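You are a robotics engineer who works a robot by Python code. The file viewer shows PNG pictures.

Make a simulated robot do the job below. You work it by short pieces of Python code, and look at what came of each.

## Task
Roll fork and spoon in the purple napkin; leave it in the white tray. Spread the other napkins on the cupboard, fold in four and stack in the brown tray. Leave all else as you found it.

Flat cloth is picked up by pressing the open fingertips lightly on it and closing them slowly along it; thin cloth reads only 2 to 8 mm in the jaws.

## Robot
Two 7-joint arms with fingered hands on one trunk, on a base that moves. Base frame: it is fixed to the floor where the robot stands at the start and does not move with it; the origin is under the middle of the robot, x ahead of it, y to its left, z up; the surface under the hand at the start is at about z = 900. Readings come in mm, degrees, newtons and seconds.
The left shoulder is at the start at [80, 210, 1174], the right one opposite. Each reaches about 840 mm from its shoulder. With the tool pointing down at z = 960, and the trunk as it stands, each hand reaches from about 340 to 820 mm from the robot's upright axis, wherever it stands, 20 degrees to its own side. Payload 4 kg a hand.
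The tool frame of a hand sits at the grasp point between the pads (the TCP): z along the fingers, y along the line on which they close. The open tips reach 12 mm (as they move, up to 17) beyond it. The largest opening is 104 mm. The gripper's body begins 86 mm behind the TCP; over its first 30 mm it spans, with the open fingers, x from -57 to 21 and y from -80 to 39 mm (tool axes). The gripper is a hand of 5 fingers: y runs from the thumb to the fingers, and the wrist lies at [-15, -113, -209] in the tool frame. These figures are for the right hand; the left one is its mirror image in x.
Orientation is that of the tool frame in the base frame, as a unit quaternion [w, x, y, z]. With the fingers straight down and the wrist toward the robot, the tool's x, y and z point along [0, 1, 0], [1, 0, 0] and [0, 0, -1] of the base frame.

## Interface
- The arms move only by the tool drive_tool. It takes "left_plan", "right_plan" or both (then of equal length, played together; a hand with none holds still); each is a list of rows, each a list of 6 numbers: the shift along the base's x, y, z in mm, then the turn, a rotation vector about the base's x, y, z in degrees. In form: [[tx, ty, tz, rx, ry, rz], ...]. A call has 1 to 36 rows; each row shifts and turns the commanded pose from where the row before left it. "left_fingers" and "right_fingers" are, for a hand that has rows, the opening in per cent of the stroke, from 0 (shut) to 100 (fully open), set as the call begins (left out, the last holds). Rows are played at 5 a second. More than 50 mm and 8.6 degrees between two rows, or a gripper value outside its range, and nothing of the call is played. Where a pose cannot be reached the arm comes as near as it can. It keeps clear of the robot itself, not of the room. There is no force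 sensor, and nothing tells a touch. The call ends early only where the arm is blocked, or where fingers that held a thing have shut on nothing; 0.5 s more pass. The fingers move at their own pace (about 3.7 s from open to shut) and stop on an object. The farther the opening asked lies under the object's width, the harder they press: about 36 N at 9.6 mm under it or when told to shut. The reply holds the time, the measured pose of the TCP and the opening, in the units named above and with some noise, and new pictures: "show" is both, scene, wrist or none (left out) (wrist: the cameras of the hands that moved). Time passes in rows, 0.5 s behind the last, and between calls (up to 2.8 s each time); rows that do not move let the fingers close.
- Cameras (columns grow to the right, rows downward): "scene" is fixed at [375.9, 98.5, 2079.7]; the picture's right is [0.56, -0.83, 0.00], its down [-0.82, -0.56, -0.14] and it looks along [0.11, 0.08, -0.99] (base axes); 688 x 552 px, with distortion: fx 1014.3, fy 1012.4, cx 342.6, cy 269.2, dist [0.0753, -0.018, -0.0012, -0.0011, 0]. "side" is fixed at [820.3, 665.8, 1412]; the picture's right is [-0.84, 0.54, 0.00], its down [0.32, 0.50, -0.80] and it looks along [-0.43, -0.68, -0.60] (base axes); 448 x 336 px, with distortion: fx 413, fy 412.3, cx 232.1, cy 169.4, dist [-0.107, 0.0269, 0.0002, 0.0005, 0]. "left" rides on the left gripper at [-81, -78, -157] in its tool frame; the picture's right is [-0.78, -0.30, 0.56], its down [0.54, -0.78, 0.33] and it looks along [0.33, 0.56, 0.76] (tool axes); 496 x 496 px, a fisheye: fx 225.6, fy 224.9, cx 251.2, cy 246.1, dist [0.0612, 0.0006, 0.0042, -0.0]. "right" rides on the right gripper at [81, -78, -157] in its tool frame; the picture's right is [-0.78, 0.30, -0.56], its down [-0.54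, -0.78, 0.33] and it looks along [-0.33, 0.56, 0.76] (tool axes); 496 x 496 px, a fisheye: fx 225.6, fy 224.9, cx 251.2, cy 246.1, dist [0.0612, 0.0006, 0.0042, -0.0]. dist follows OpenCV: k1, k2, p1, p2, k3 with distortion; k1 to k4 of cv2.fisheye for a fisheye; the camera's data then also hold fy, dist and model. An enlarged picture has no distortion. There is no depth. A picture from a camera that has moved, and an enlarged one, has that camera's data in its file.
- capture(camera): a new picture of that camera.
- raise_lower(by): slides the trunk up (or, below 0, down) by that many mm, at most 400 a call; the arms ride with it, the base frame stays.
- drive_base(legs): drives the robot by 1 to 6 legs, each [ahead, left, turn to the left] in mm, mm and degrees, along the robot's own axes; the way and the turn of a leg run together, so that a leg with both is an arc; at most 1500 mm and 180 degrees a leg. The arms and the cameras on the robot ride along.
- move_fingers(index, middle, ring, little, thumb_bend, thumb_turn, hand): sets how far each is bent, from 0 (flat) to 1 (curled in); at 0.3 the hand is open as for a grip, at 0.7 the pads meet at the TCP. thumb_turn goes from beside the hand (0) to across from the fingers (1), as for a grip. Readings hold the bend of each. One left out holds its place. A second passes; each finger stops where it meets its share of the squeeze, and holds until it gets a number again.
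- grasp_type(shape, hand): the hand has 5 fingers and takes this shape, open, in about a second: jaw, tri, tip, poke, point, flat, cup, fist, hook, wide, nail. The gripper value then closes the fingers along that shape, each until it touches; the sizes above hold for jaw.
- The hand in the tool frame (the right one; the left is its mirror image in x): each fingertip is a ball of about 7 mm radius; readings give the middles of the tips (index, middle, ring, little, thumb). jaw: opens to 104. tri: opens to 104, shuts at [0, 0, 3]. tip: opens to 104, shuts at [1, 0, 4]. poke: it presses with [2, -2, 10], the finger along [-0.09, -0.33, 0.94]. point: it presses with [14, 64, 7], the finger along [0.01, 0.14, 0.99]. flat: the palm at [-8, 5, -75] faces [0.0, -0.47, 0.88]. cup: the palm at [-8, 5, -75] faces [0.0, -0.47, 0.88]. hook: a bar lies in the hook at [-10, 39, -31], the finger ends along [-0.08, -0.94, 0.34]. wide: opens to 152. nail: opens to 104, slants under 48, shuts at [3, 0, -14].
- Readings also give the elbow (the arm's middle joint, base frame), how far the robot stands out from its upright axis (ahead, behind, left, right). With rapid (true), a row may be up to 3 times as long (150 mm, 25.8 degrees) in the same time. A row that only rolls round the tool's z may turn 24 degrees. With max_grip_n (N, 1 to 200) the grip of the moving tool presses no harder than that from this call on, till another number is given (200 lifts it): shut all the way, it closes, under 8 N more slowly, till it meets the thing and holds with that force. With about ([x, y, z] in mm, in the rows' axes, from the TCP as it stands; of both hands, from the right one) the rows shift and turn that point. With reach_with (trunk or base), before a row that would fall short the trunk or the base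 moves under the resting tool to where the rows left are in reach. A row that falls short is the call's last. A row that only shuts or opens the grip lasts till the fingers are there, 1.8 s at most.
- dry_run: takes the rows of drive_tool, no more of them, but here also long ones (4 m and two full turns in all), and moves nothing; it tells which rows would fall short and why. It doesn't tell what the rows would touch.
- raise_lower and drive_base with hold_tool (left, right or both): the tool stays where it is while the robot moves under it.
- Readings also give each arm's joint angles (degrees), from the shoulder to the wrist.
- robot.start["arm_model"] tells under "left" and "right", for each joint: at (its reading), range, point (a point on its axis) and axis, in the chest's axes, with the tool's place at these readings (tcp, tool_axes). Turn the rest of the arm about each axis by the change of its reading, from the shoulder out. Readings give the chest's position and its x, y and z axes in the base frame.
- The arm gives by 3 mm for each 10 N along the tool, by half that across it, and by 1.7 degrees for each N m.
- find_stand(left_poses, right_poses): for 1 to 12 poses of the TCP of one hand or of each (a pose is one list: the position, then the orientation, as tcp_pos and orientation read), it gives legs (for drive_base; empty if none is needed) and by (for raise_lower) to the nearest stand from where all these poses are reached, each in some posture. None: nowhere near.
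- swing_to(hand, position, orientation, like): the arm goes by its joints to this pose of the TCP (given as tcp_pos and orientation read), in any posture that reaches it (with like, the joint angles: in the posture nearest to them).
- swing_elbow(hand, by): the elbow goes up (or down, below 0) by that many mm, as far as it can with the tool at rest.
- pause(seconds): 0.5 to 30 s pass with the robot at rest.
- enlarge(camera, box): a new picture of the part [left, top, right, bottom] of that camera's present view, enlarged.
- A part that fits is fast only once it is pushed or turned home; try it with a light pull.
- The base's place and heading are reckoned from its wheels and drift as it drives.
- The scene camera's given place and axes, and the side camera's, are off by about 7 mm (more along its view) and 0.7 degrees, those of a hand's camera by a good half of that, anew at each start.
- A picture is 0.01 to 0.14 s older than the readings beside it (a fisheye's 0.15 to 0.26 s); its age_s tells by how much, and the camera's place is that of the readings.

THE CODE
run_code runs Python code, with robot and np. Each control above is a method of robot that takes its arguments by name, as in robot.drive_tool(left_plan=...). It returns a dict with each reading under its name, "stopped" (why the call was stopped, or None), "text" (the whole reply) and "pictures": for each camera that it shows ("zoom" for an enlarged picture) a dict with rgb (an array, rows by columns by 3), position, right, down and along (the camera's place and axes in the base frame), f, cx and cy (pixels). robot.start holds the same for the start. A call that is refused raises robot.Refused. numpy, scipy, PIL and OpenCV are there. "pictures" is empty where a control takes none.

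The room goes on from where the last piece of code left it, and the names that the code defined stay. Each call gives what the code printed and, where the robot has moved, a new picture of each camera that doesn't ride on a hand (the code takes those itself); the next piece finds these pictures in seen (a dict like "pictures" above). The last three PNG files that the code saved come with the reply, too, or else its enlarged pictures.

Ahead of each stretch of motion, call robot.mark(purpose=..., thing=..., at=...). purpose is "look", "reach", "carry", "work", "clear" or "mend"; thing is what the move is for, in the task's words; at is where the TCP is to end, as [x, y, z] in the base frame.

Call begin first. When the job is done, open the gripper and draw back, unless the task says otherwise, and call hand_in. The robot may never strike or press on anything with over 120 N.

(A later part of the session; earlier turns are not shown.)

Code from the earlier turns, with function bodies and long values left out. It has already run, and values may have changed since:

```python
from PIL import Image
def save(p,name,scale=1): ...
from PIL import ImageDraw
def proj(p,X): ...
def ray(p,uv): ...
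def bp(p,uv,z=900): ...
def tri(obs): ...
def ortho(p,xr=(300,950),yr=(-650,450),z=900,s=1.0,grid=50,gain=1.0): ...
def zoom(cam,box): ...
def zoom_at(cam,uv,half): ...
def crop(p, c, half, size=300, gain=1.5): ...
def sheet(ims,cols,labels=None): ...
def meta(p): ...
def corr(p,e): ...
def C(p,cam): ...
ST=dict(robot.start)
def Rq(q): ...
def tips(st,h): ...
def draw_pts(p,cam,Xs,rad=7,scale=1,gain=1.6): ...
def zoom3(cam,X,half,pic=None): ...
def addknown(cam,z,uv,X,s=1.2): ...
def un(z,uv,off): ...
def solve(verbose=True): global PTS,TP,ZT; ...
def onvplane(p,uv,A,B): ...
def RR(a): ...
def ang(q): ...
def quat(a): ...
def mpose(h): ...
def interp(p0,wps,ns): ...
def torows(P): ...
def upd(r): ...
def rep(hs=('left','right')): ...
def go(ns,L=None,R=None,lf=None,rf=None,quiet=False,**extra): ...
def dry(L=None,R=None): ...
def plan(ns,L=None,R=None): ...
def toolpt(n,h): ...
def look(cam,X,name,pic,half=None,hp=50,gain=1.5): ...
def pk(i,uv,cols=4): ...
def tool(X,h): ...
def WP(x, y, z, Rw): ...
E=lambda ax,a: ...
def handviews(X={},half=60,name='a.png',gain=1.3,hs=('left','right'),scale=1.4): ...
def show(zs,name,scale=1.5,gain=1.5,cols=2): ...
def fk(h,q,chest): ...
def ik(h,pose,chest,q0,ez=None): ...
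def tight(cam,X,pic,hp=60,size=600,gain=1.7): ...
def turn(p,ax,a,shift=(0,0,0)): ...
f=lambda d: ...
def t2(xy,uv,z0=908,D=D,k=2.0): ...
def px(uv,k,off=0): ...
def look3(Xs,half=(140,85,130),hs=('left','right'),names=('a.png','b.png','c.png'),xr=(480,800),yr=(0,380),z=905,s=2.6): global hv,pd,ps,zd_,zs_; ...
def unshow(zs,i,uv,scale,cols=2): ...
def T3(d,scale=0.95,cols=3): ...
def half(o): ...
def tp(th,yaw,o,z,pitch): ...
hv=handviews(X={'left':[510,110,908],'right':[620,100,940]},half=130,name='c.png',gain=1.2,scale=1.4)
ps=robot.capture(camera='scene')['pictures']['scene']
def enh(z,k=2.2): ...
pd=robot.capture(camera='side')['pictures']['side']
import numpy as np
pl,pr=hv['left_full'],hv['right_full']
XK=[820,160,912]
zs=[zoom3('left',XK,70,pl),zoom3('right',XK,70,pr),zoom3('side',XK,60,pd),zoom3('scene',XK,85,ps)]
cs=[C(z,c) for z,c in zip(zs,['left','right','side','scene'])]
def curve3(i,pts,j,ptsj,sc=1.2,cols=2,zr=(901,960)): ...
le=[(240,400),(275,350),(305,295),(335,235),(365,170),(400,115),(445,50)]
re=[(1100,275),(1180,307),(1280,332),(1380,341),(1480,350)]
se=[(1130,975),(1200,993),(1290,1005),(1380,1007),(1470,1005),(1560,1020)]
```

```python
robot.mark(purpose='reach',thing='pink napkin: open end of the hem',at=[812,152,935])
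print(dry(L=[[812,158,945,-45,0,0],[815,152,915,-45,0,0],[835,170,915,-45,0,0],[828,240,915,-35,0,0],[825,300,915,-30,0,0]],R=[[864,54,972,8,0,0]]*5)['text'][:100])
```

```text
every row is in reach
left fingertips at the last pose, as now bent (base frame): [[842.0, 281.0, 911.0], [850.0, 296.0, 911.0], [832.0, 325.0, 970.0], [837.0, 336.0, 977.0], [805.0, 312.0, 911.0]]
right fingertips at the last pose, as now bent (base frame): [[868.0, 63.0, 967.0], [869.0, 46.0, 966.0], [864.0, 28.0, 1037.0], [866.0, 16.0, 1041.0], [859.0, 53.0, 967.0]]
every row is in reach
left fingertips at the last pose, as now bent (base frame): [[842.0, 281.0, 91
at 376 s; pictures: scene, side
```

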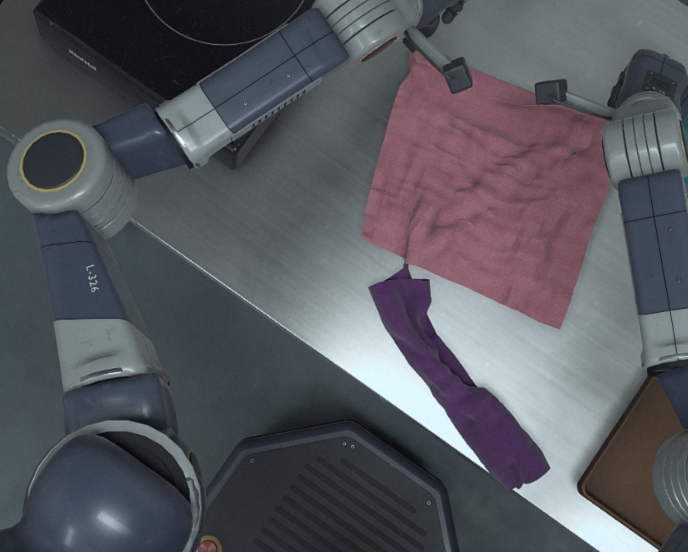

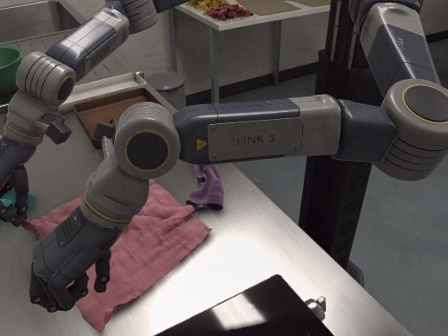

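```python
r=robot.grasp_type(shape='poke',hand='left'); upd(r)
go([4,4],L=[[812,225,965,-30,0,0],[808,158,942,-45,0,0]],R=[[866,52,962,8,0,0],[863,55,972,8,0,0]])
print(ST['left_fingertips'],tips(ST,'left'))
look3([820,150,915], half=(170,80,130), xr=(560,920), yr=(-60,340))
```

```text
left pose [808.4 157.4 941.1 -45.    0.1  -0.2] err [ 0.4 -0.6 -0.9  0.   0.1 -0.2] w 0.0 bend [0.71, 0.93, 0.95, 0.96, 1.0, 1.0] 
   J [33.9, 70.7, -78.7, 58.7, 83.5, -55.3, -26.9] elbow [467.0, 382.0, 1150.0]
right pose [865.9  55.1 971.2   7.9  -0.2  -0.1] err [ 2.9  0.1 -0.8 -0.1 -0.2 -0.1] w 0.0 bend [0.7, 0.71, 1.0, 1.0, 0.7, 1.0] 
   J [-8.5, 80.0, -81.5, 33.0, 53.9, -55.9, 41.1] elbow [537.0, -188.0, 1198.0]
t 379.9 stopped None chest [167.5, 0.6, 1252.5]
[[-3.3, -0.1, 3.4], [9.7, -4.1, -46.9], [24.7, -7.2, -54.6], [37.2, -8.5, -61.9], [-5.8, -4.9, -41.0]] [[ 806.   155.1  937.7]
 [ 812.5  167.2  988. ]
 [ 821.   180.   995.6]
 [ 828.9  189.8 1002.9]
 [ 801.   156.8  982.1]]
at 380 s; pictures: scene, side, a.png, b.png, c.png
```

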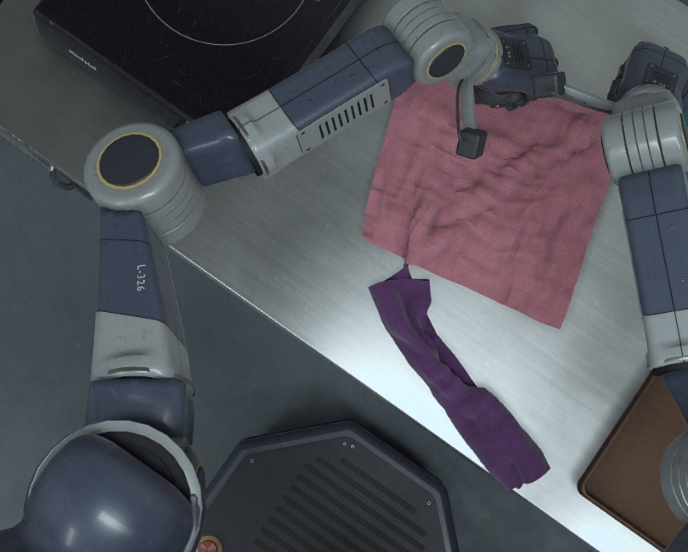

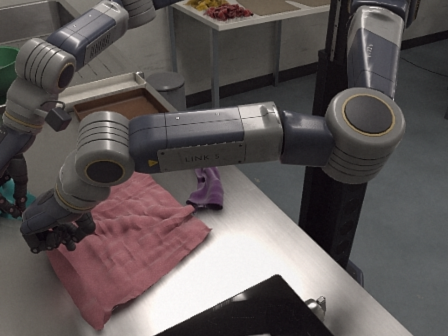

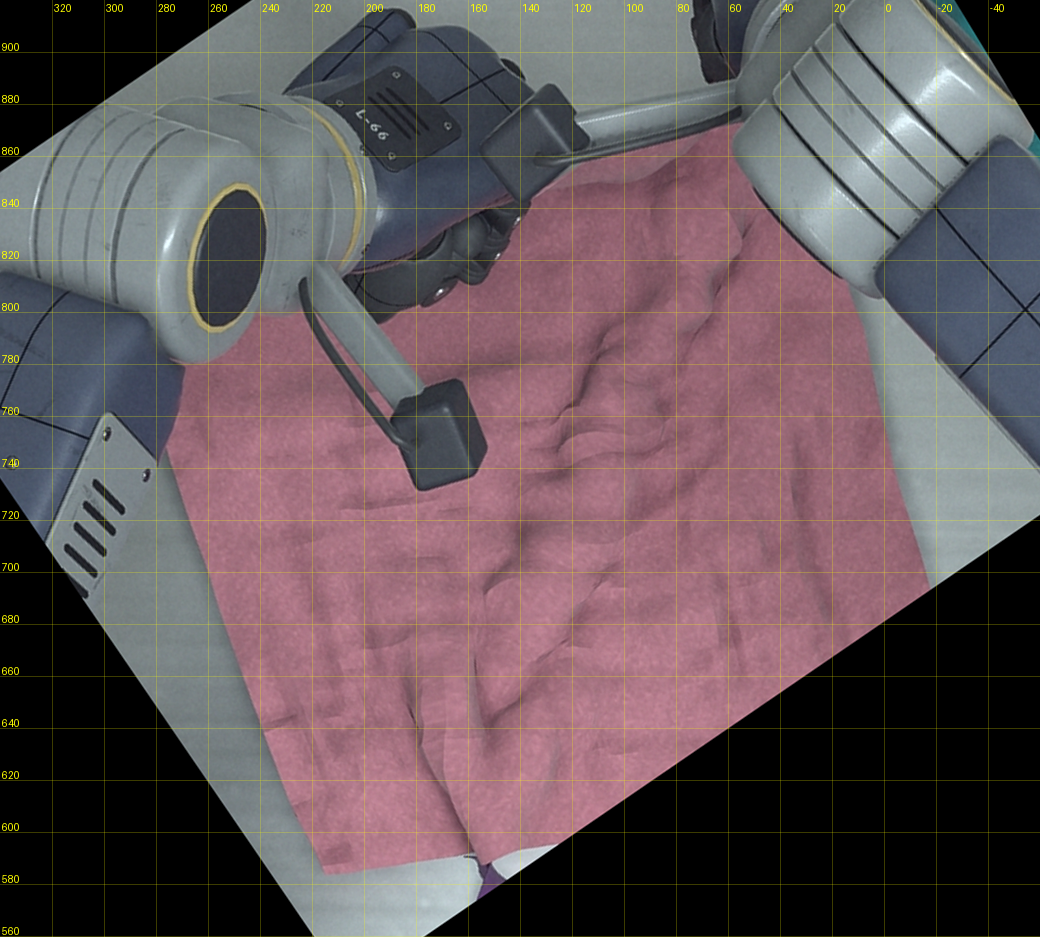

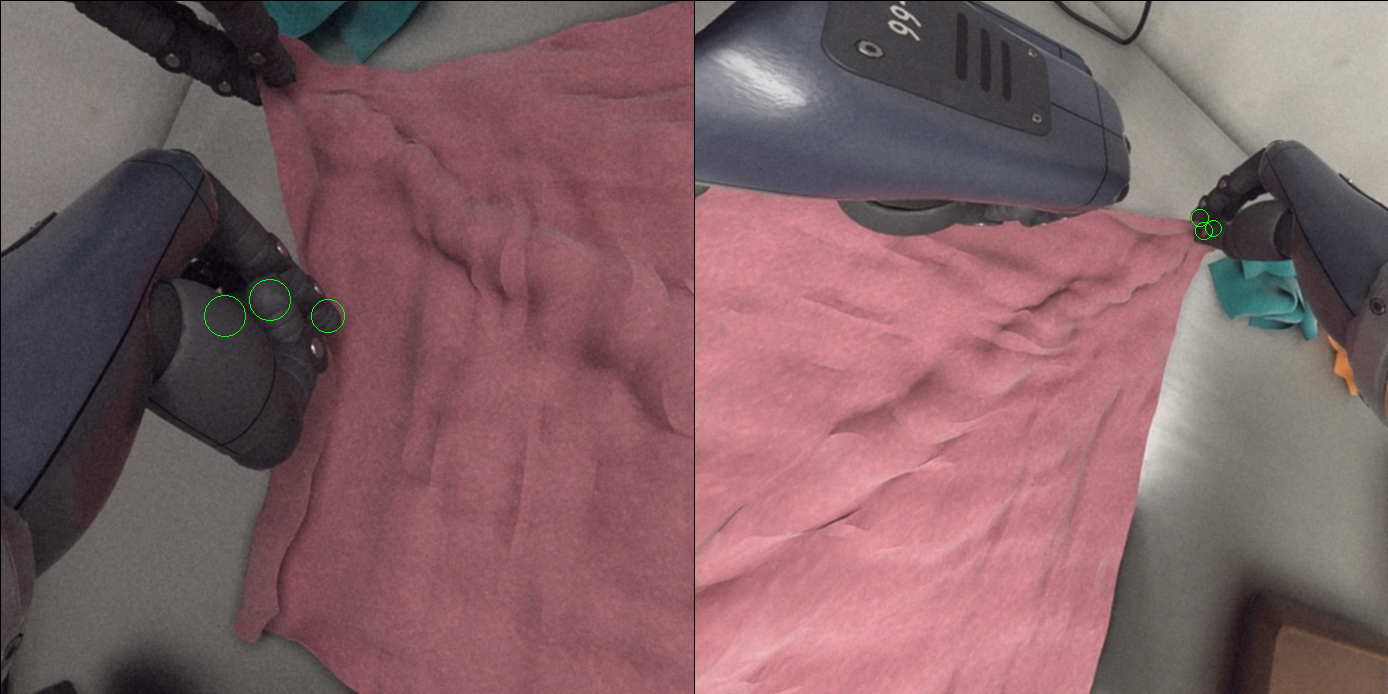

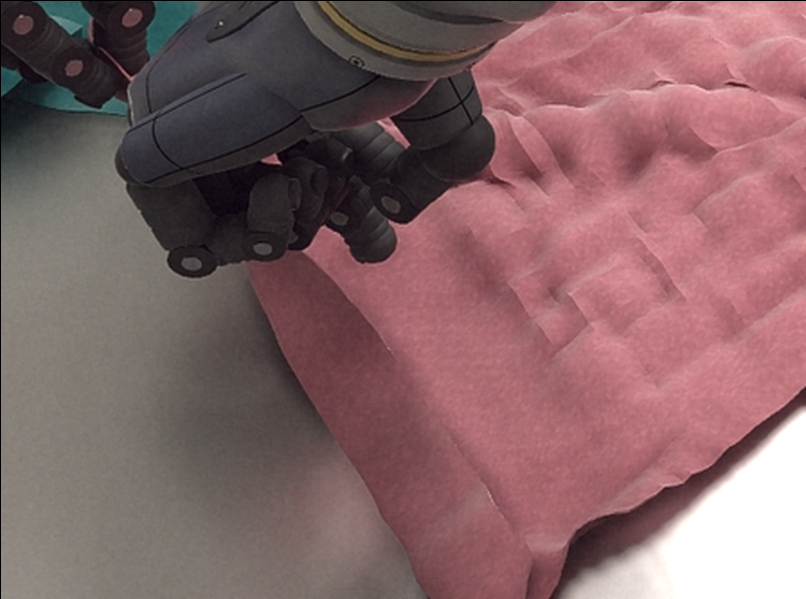

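```python
pl,pr=hv['left_full'],hv['right_full']
XK=[822,165,912]
zs=[zoom3('left',XK,65,pl),zoom3('side',XK,45,pd)]
cs=[C(z,c) for z,c in zip(zs,['left','side'])]
P=np.array([[832,129,920],[824,144,914],[817,158,910],[812,174,906],[805,213,905],[838,185,905],[848,131,905],[830,248,905]])
ims=[]
for z,c in zip(zs,cs):
    im=Image.fromarray(np.clip(enh(z,2.2)['rgb']*1.3,0,255).astype(np.uint8)); im=im.resize((int(im.width*1.5),int(im.height*1.5)),Image.LANCZOS); d=ImageDraw.Draw(im)
    for u in proj(c,P)*1.5: d.ellipse([u[0]-3,u[1]-3,u[0]+3,u[1]+3],outline='yellow')
    ims.append(im)
sheet(ims,2).save('a.png')
```

```text
at 380 s; pictures: a.png
```

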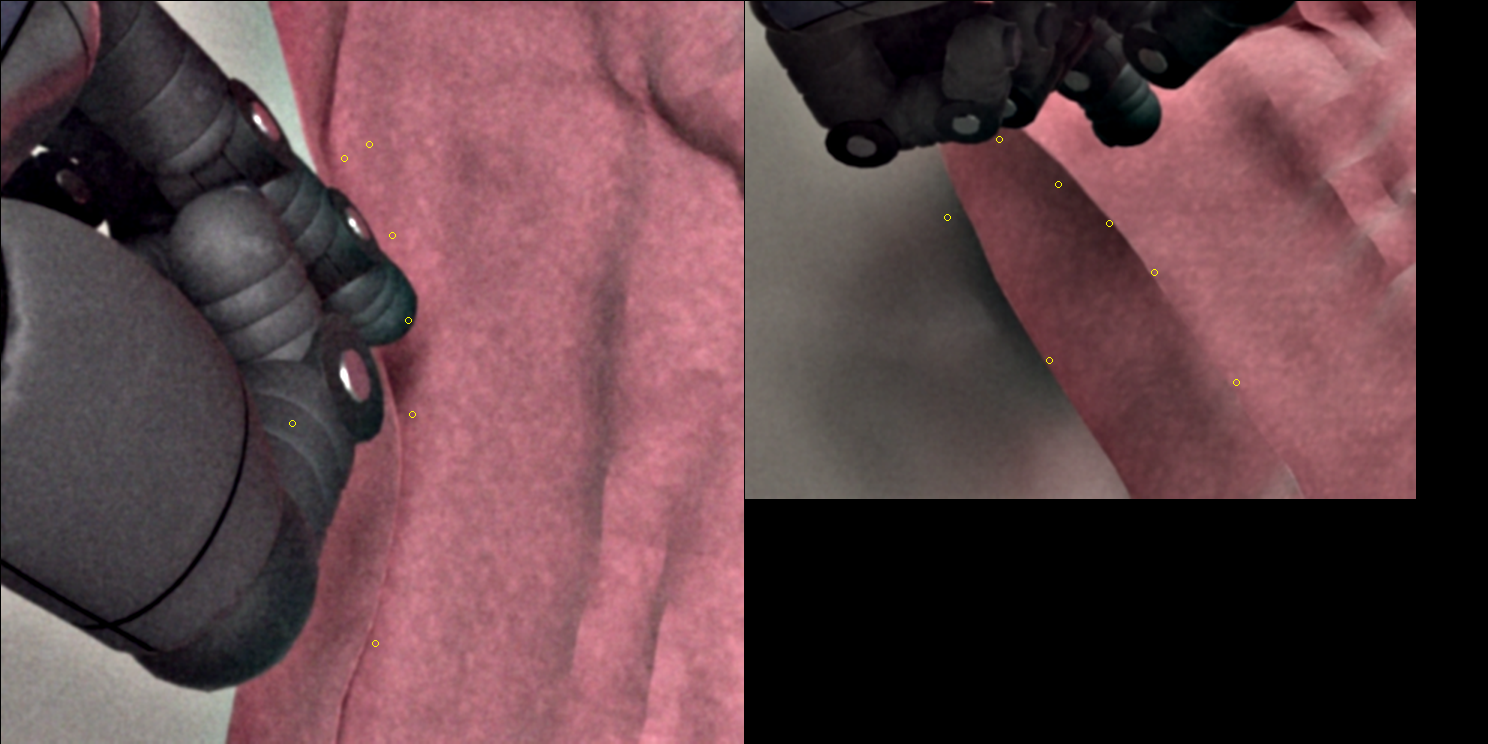

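```python
robot.mark(purpose='work',thing='pink napkin: sweep the hem open',at=[832,300,915])
go([3,3,4],L=[[812,149,915.5,-45,0,0],[835,164,915,-45,0,0],[835,212,915,-42,0,0]])
look3([820,200,915], half=(170,70,110), xr=(560,920), yr=(-60,340))
```

```text
left pose [835.7 212.1 914.1 -41.8   0.1  -0.2] err [ 0.7  0.1 -0.9  0.2  0.1 -0.2] w 0.0 bend [0.71, 0.93, 0.95, 0.96, 1.0, 1.0] 
   J [32.7, 69.0, -75.2, 45.7, 86.9, -54.5, -38.4] elbow [467.0, 375.0, 1141.0]
t 382.4 stopped None chest [167.5, 0.6, 1253.4]
at 383 s; pictures: scene, side, a.png, b.png, c.png
```

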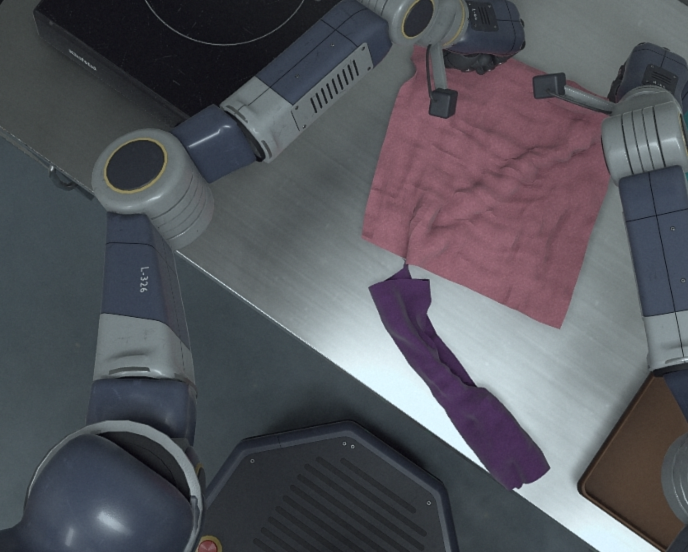

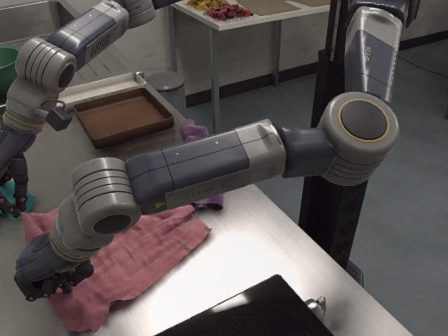

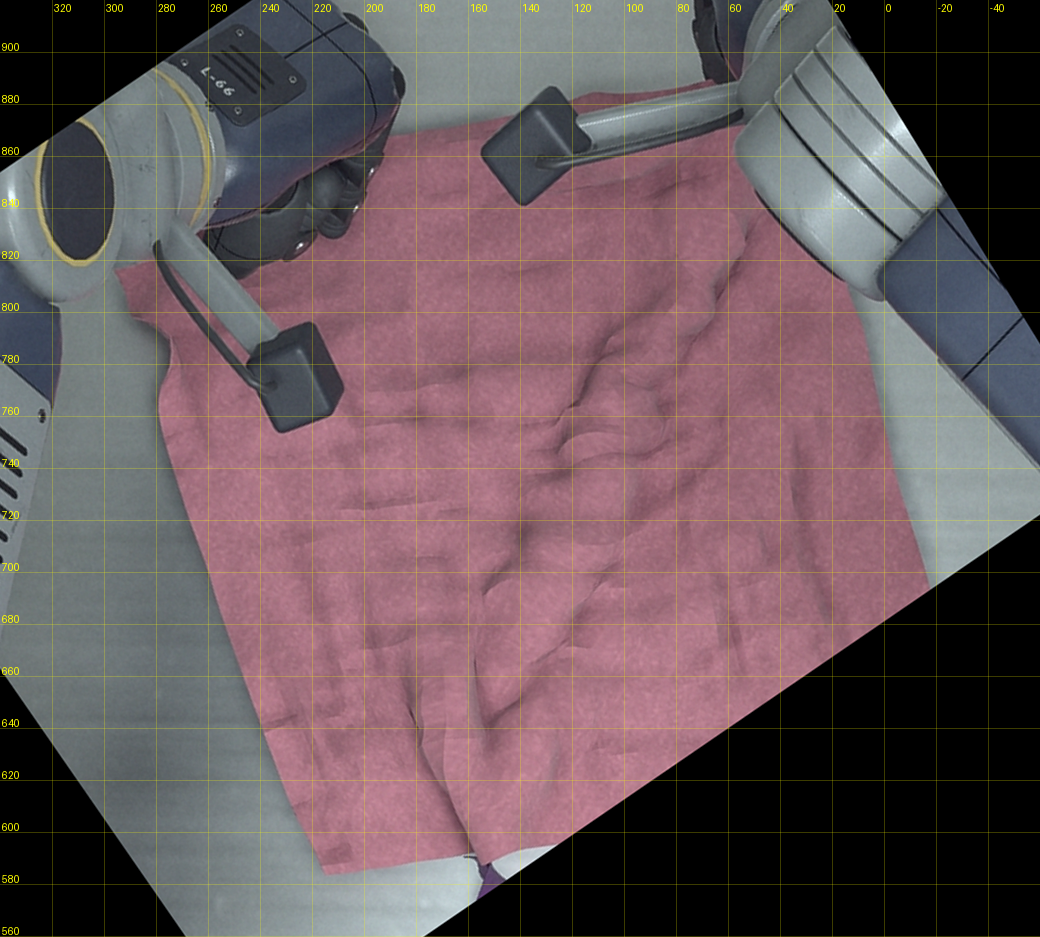

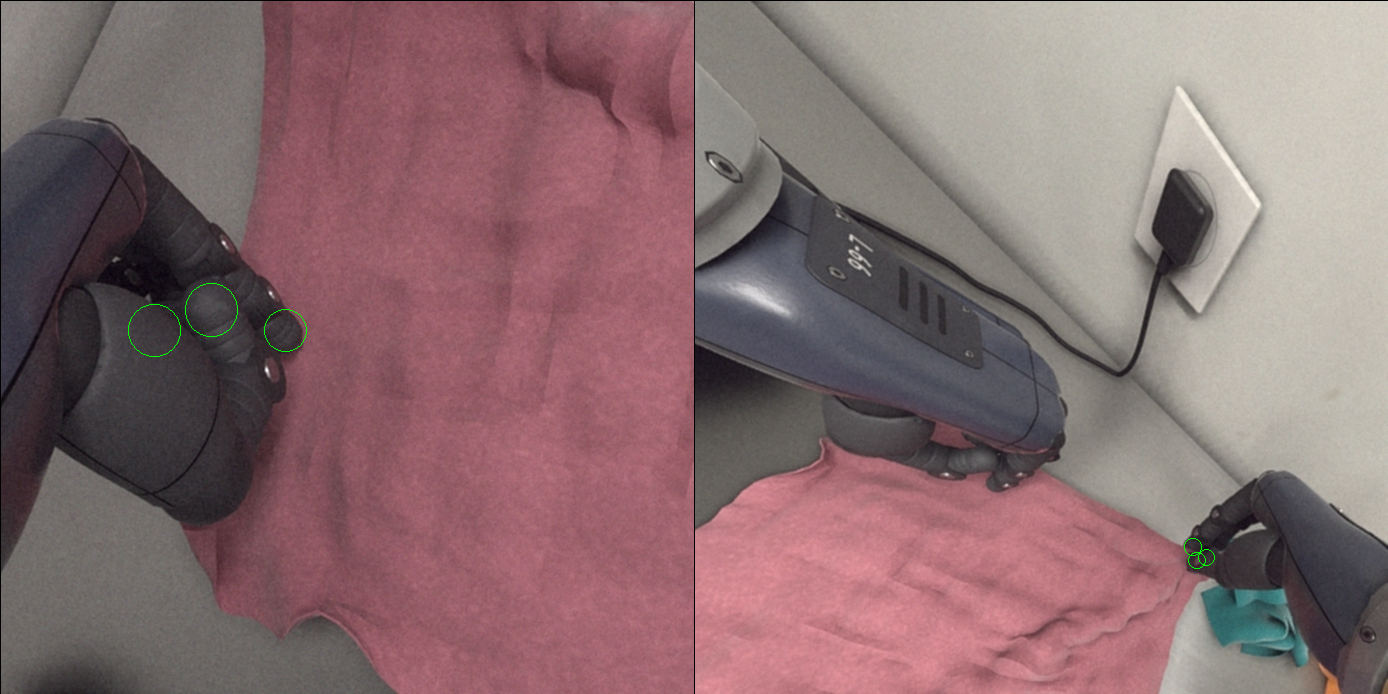

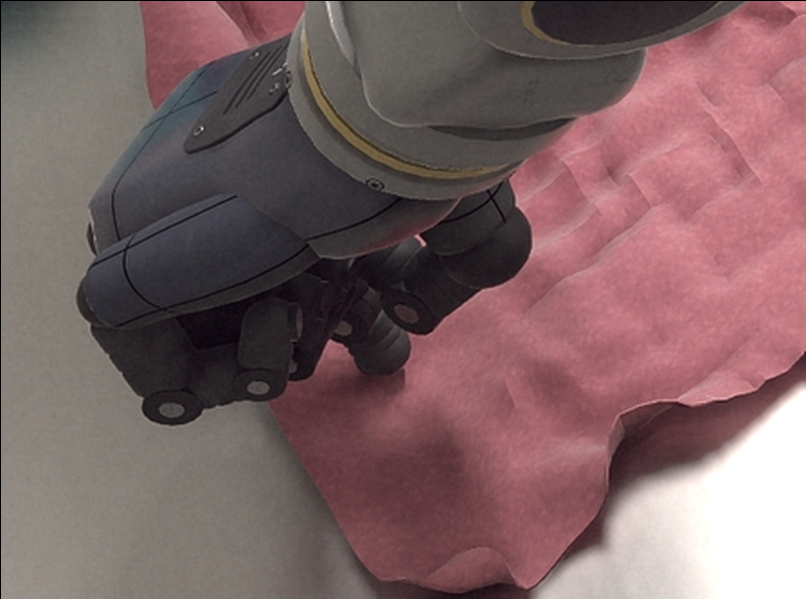

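```python
pl,pr=hv['left_full'],hv['right_full']
XK=[822,280,908]
zs=[zoom3('left',XK,55,pl),zoom3('side',XK,45,pd),zoom3('right',XK,40,pr)]
cs=[C(z,c) for z,c in zip(zs,['left','side','right'])]
show([enh(z,1.8) for z in zs],'a.png',1.2,1.3,3)
ortho(C(zs[1],'side'),(740,900),(180,340),904,5,20,1.6).save('b.png')
```

```text
at 383 s; pictures: a.png, b.png
```

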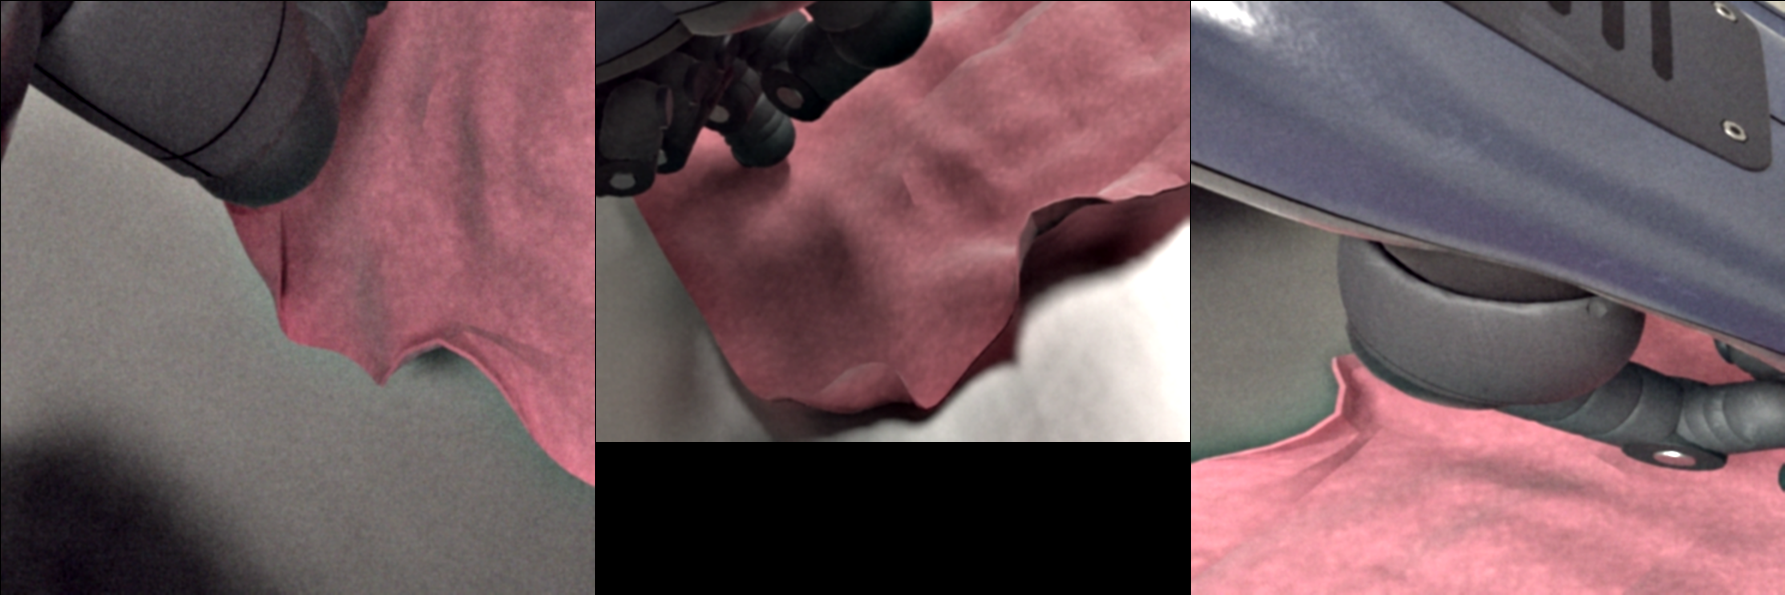

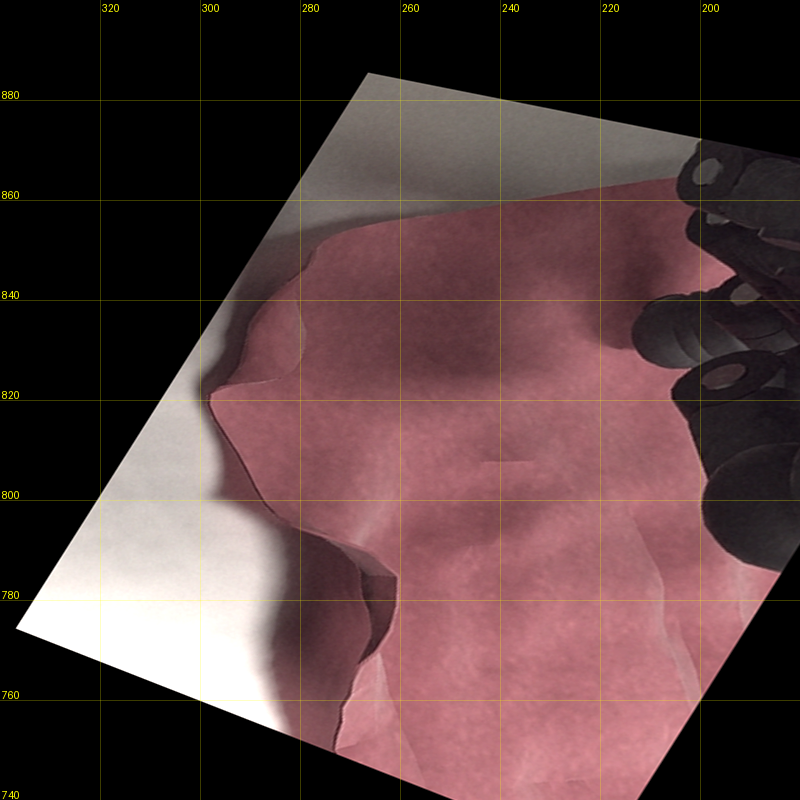

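```python
robot.mark(purpose='clear',thing='pink napkin lies spread',at=[878,48,965])
go([2,3],L=[[835,214,935,-40,0,0],[830,245,975,-20,0,0]],R=[[872,50,950,8,0,0],[877,46,922,8,0,0]])
go([3,3,3],R=[[882,47,924,8,0,0],[886,48,935,8,0,0],[880,48,970,8,0,0]],rf=35)
r=robot.grasp_type(shape='tri',hand='left'); upd(r)
look3([740,120,905], half=(210,130,200), xr=(520,940), yr=(-90,340))
```

```text
left pose [830.4 245.4 974.1 -20.   -0.2  -0.1] err [ 0.4  0.4 -0.9  0.  -0.2 -0.1] w 0.0 bend [0.71, 0.93, 0.95, 0.96, 1.0, 1.0] 
   J [41.4, 75.2, -80.4, 62.1, 72.9, -54.0, -0.7] elbow [448.0, 415.0, 1173.1]
right pose [879.1  46.  921.1   7.9   0.   -0.2] err [ 2.1  0.  -0.9 -0.1  0.  -0.2] w 0.0 bend [0.7, 0.71, 1.0, 1.0, 0.7, 1.0] 
   J [-12.4, 75.9, -79.8, 22.0, 54.2, -48.4, 35.9] elbow [530.0, -168.0, 1176.0]
t 384.9 stopped None chest [167.4, 0.8, 1252.5]
right pose [882.3  47.2 969.5   7.9  -0.1  -0.1] err [ 2.3 -0.8 -0.5 -0.1 -0.1 -0.1] w 36.3 bend [0.56, 0.56, 0.95, 0.96, 0.56, 1.0] 
   J [-10.8, 80.6, -81.0, 25.5, 57.0, -53.4, 35.7] elbow [536.0, -176.0, 1201.0]
t 387.1 stopped None chest [167.4, 0.8, 1252.7]
at 390 s; pictures: scene, side, a.png, b.png, c.png
```

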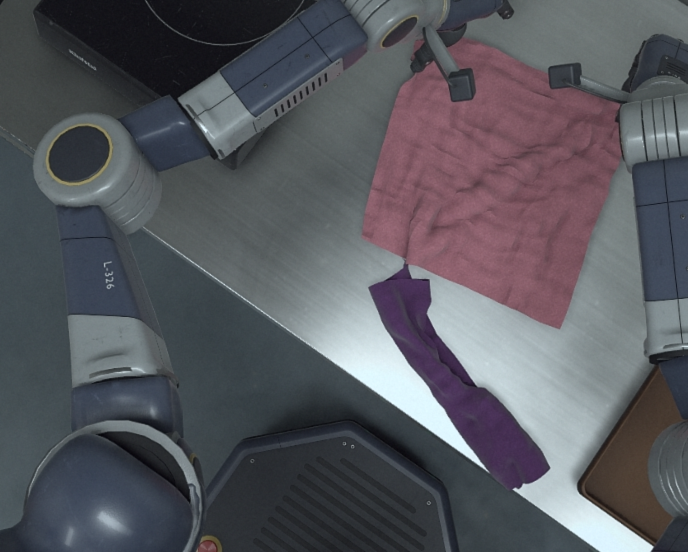

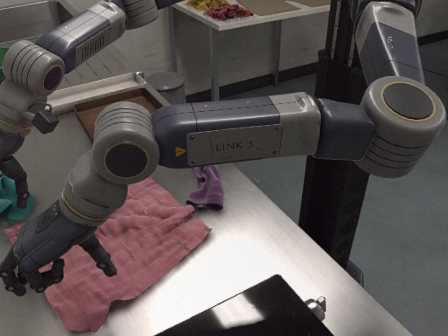

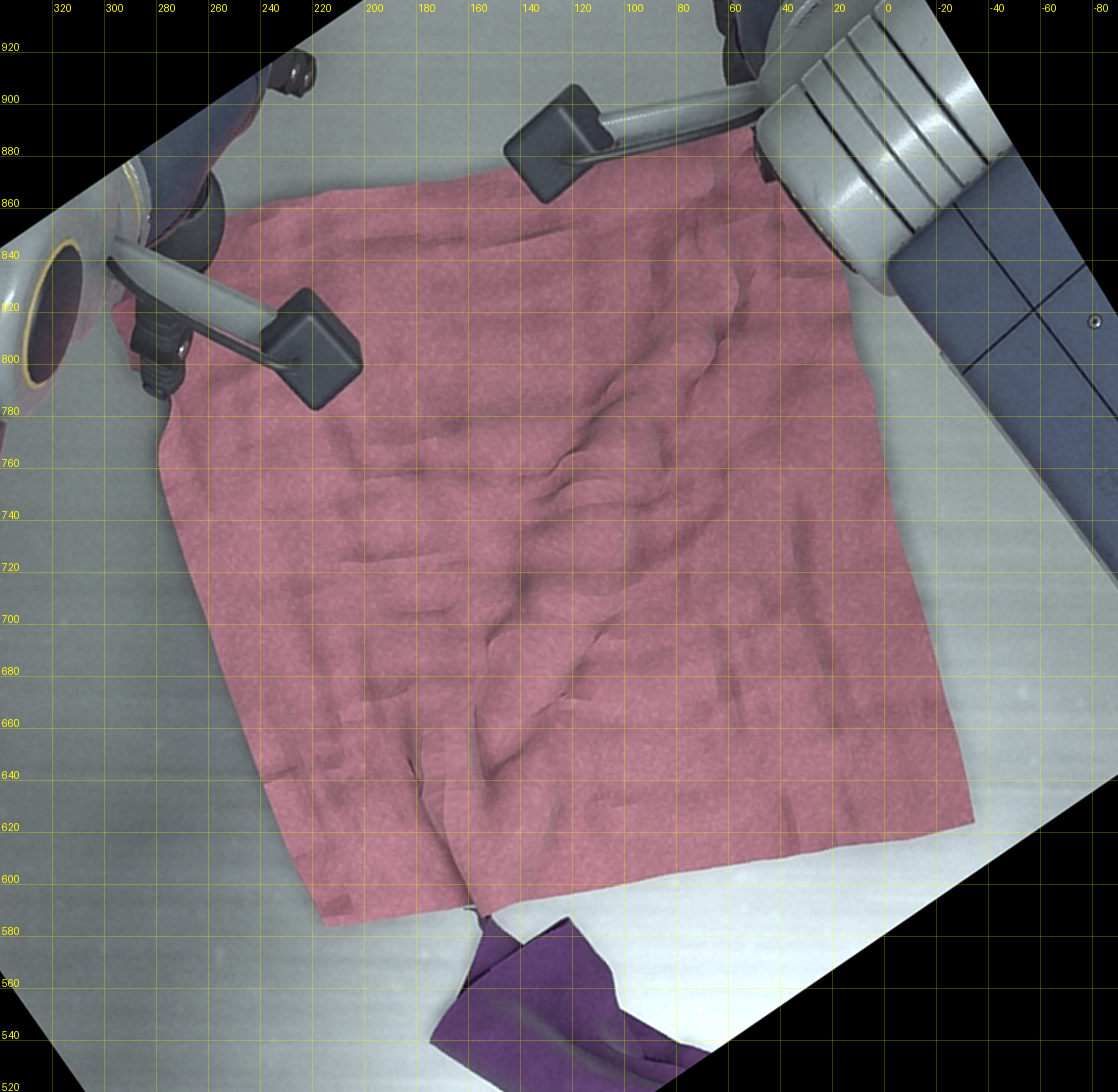

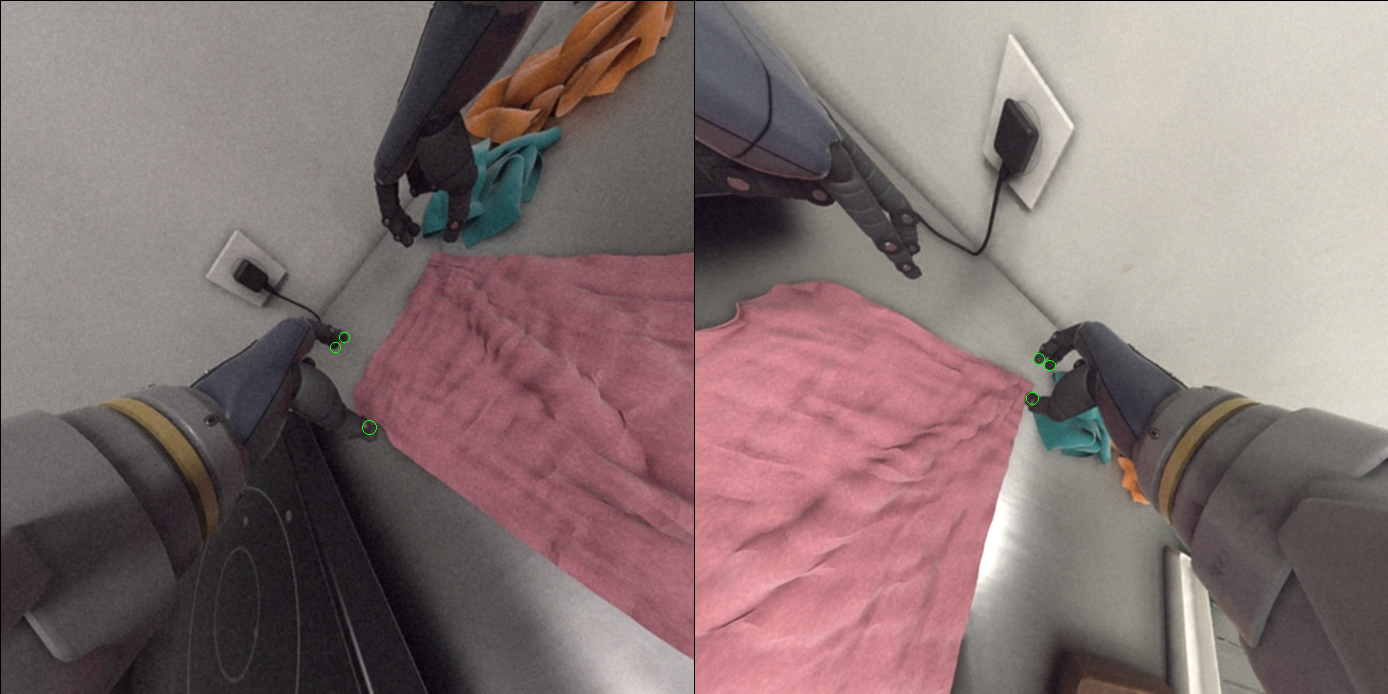

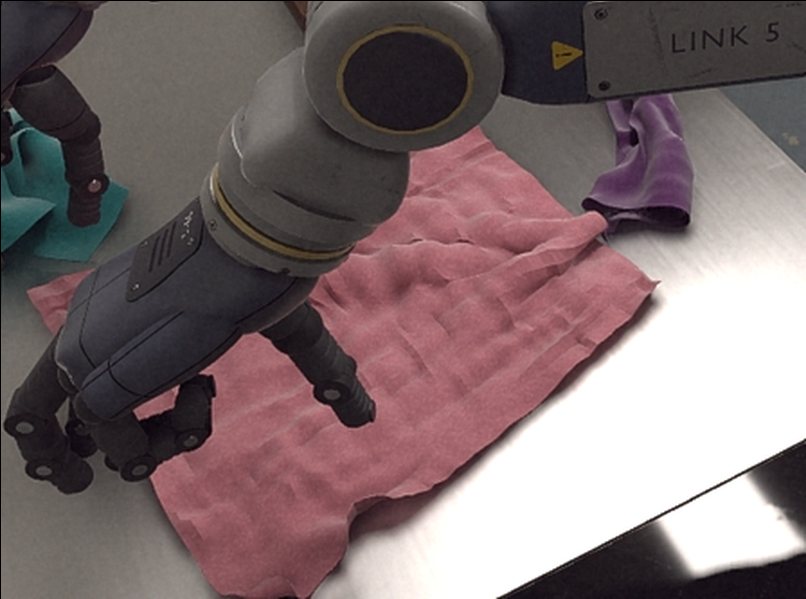

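```python
robot.mark(purpose='work',thing='pink napkin: smooth it',at=[674,244,910])
l0=tp((618,211),20,100,909.6,-0.9); r0=tp((645,-12),14,100,909.8,-0.9)
def up(p,z): q=list(p); q[2]=z; return q
def sh(p,d): q=list(p); q[0]+=d[0]; q[1]+=d[1]; return q
l1=sh(l0,(-6,13)); r1=sh(r0,(-1,-13))
print(l0,r0)
go([7,3,1,4,2],L=[up(l0,945),up(l0,915),l0,l1,up(l1,935)],R=[up(r0,945),up(r0,915),r0,r1,up(r1,935)],rf=100,lf=100,max_grip_n=200)
look3([740,120,905], half=(210,130,200), xr=(520,940), yr=(-90,340))
```

```text
[np.float64(673.9117109367616), np.float64(231.3501985278773), 909.6, 20, -0.9, 0] [np.float64(702.7325957134218), np.float64(2.39435278818023), 909.8, 14, -0.9, 0]
left pose [667.5 243.7 934.7  20.1  -0.9  -0.1] err [-0.4 -0.7 -0.3  0.1  0.  -0.1] w 96.6 bend [0.3, 0.3, 0.95, 0.96, 0.35, 0.97] 
   J [59.6, 64.6, -96.5, 106.8, 27.9, -78.2, 72.1] elbow [365.0, 454.0, 1127.0]
right pose [703.1 -11.4 934.6  13.6  -0.7  -0.2] err [ 1.4 -0.8 -0.4 -0.4  0.2 -0.2] w 95.5 bend [0.31, 0.3, 0.95, 0.96, 0.34, 0.97] 
   J [22.6, 71.0, -93.8, 89.6, 37.8, -66.1, 62.6] elbow [497.0, -339.0, 1157.0]
t 394.7 stopped None chest [166.2, 0.2, 1253.1]
at 397 s; pictures: scene, side, a.png, b.png, c.png
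```

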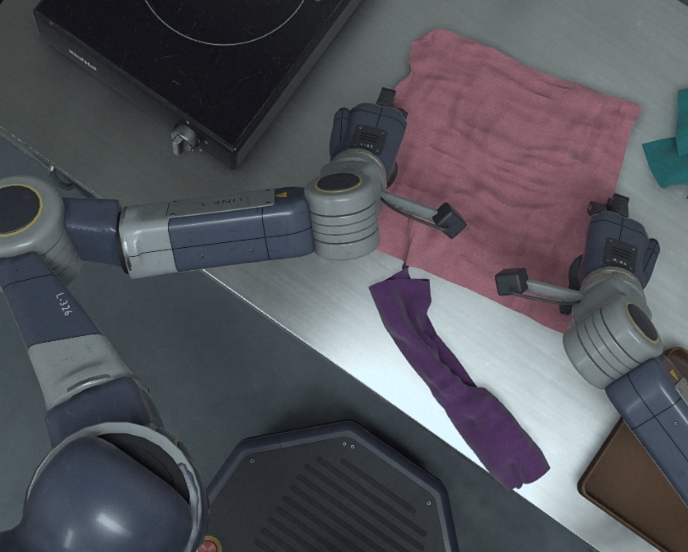

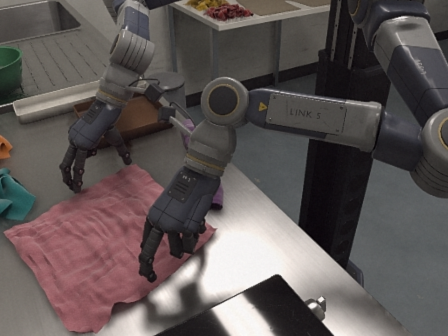

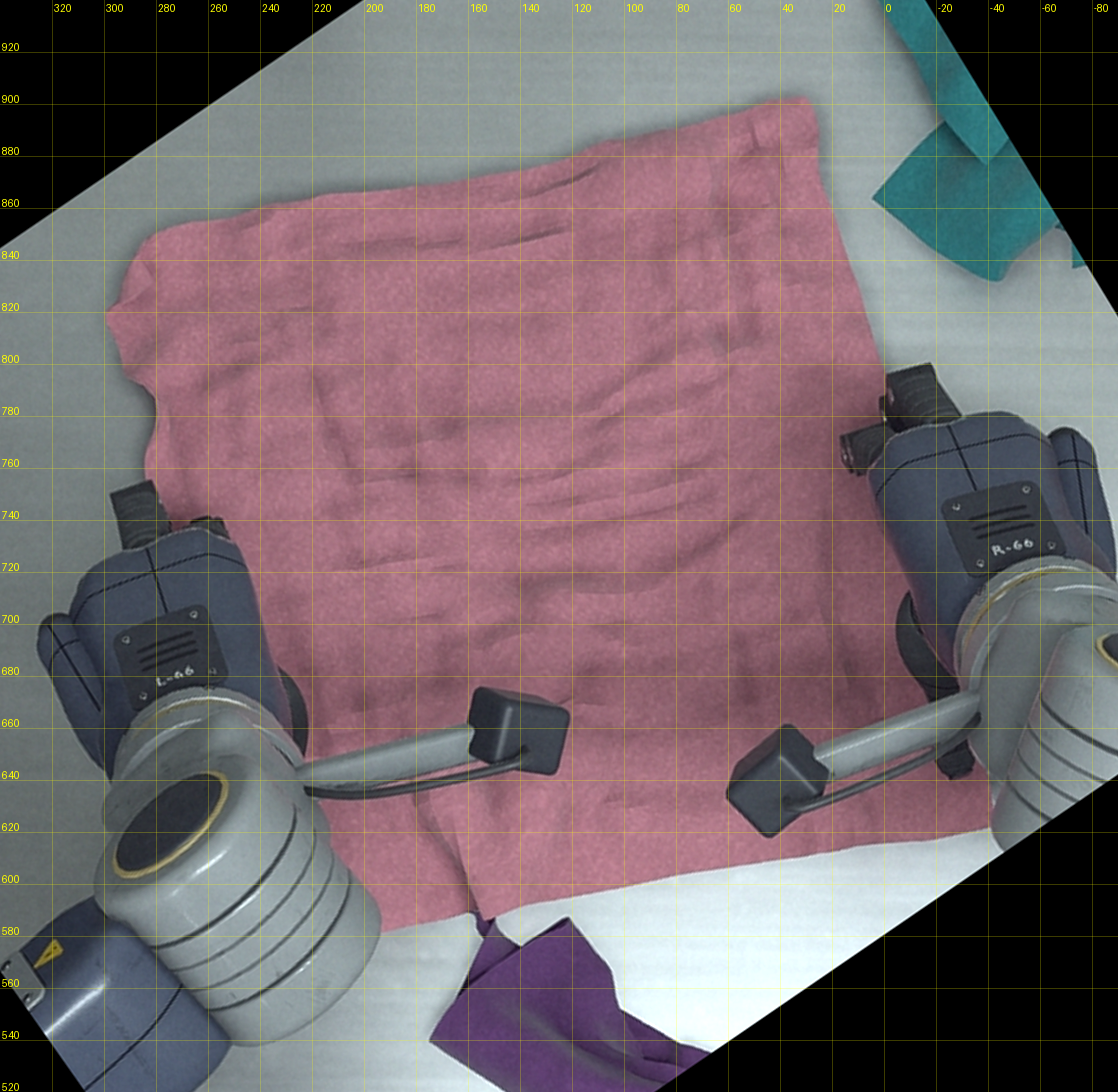

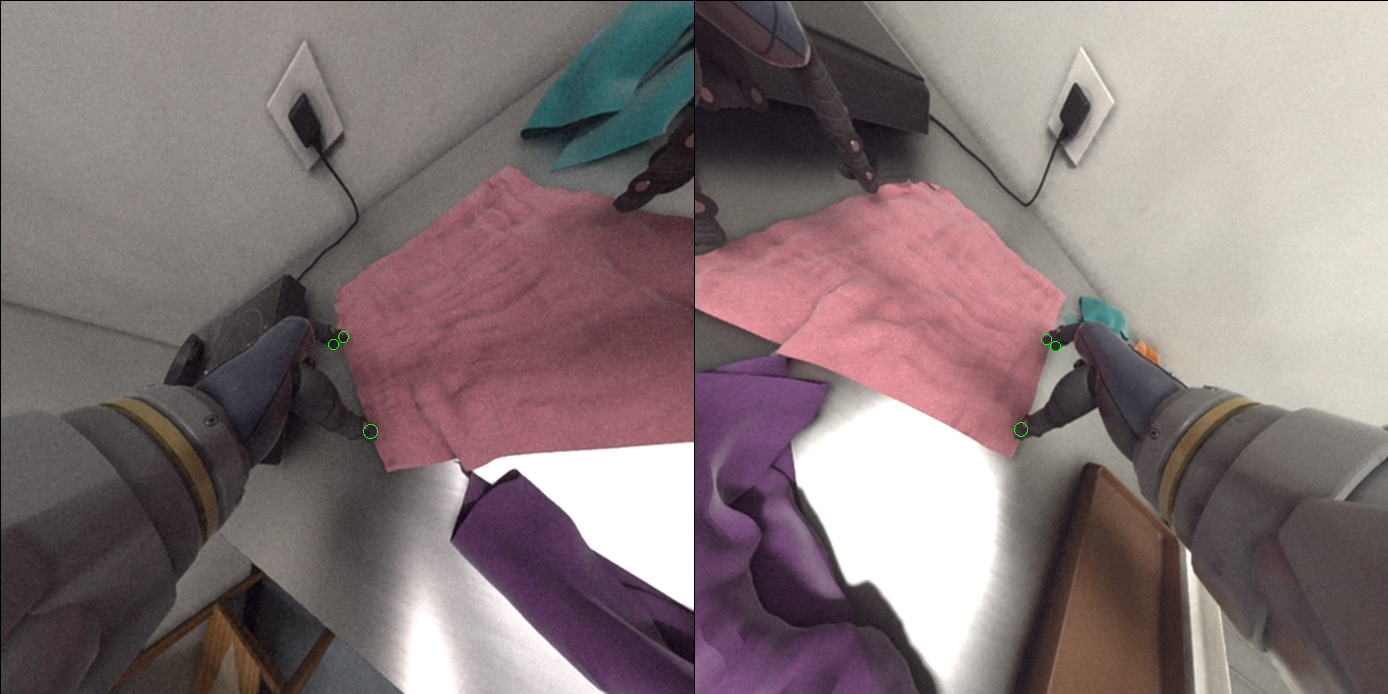

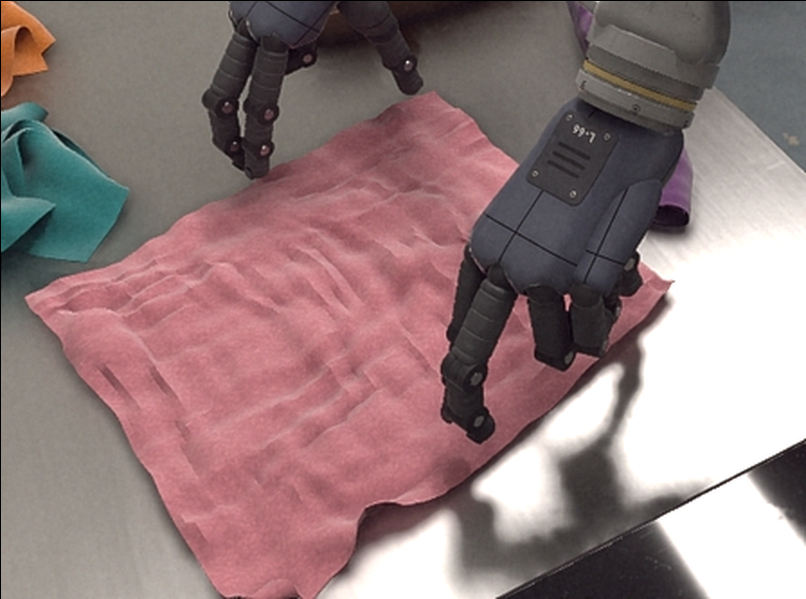

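```python
pl,pr=hv['left_full'],hv['right_full']
XK=[885,40,905]; XH=[835,282,905]
zs=[zoom3('left',XK,25,pl),zoom3('side',XK,28,pd),zoom3('scene',XK,45,ps),zoom3('right',XH,30,pr),zoom3('side',XH,32,pd),zoom3('scene',XH,45,ps)]
cs=[C(z,c) for z,c in zip(zs,['left','side','scene','right','side','scene'])]
show([enh(z,1.6) for z in zs],'a.png',0.95,1.3,3)
for x in (880,890,900):
    print(x,robot.dry_run(right_plan=plan([1],None,[[x,48,910,12,-0.5,0]])[0]['right_plan'])['text'][:200]) if False else print(x,dry(R=[[x,48,910,12,-0.5,0]])['text'][:10])
```

```text
every row is in reach
right fingertips at the last pose, as now bent (base frame): [[937.0, 68.0, 907.0], [942.0, 51.0, 906.0], [880.0, 22.0, 964.0], [880.0, 10.0, 971.0], [823.0, 36.0, 908.0]]
880 every row 
every row is in reach
right fingertips at the last pose, as now bent (base frame): [[947.0, 68.0, 907.0], [952.0, 51.0, 906.0], [890.0, 22.0, 964.0], [890.0, 10.0, 971.0], [833.0, 36.0, 908.0]]
890 every row 
right hand would fall short: row 1 (row 1: joint 4 at its end (1 is at the shoulder); short by 7.0 mm and 0.0 degrees; the last pose is in reach with the trunk moved by -50.0 mm; with reach_with the robot looks for a place from which the rows are in reach)
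right fingertips at the last pose, as now bent (base frame): [[957.0, 68.0, 907.0], [962.0, 51.0, 906.0], [900.0, 22.0, 964.0], [900.0, 10.0, 971.0], [843.0, 36.0, 908.0]]
900 right hand
at 401 s; pictures: scene, side, a.png
```

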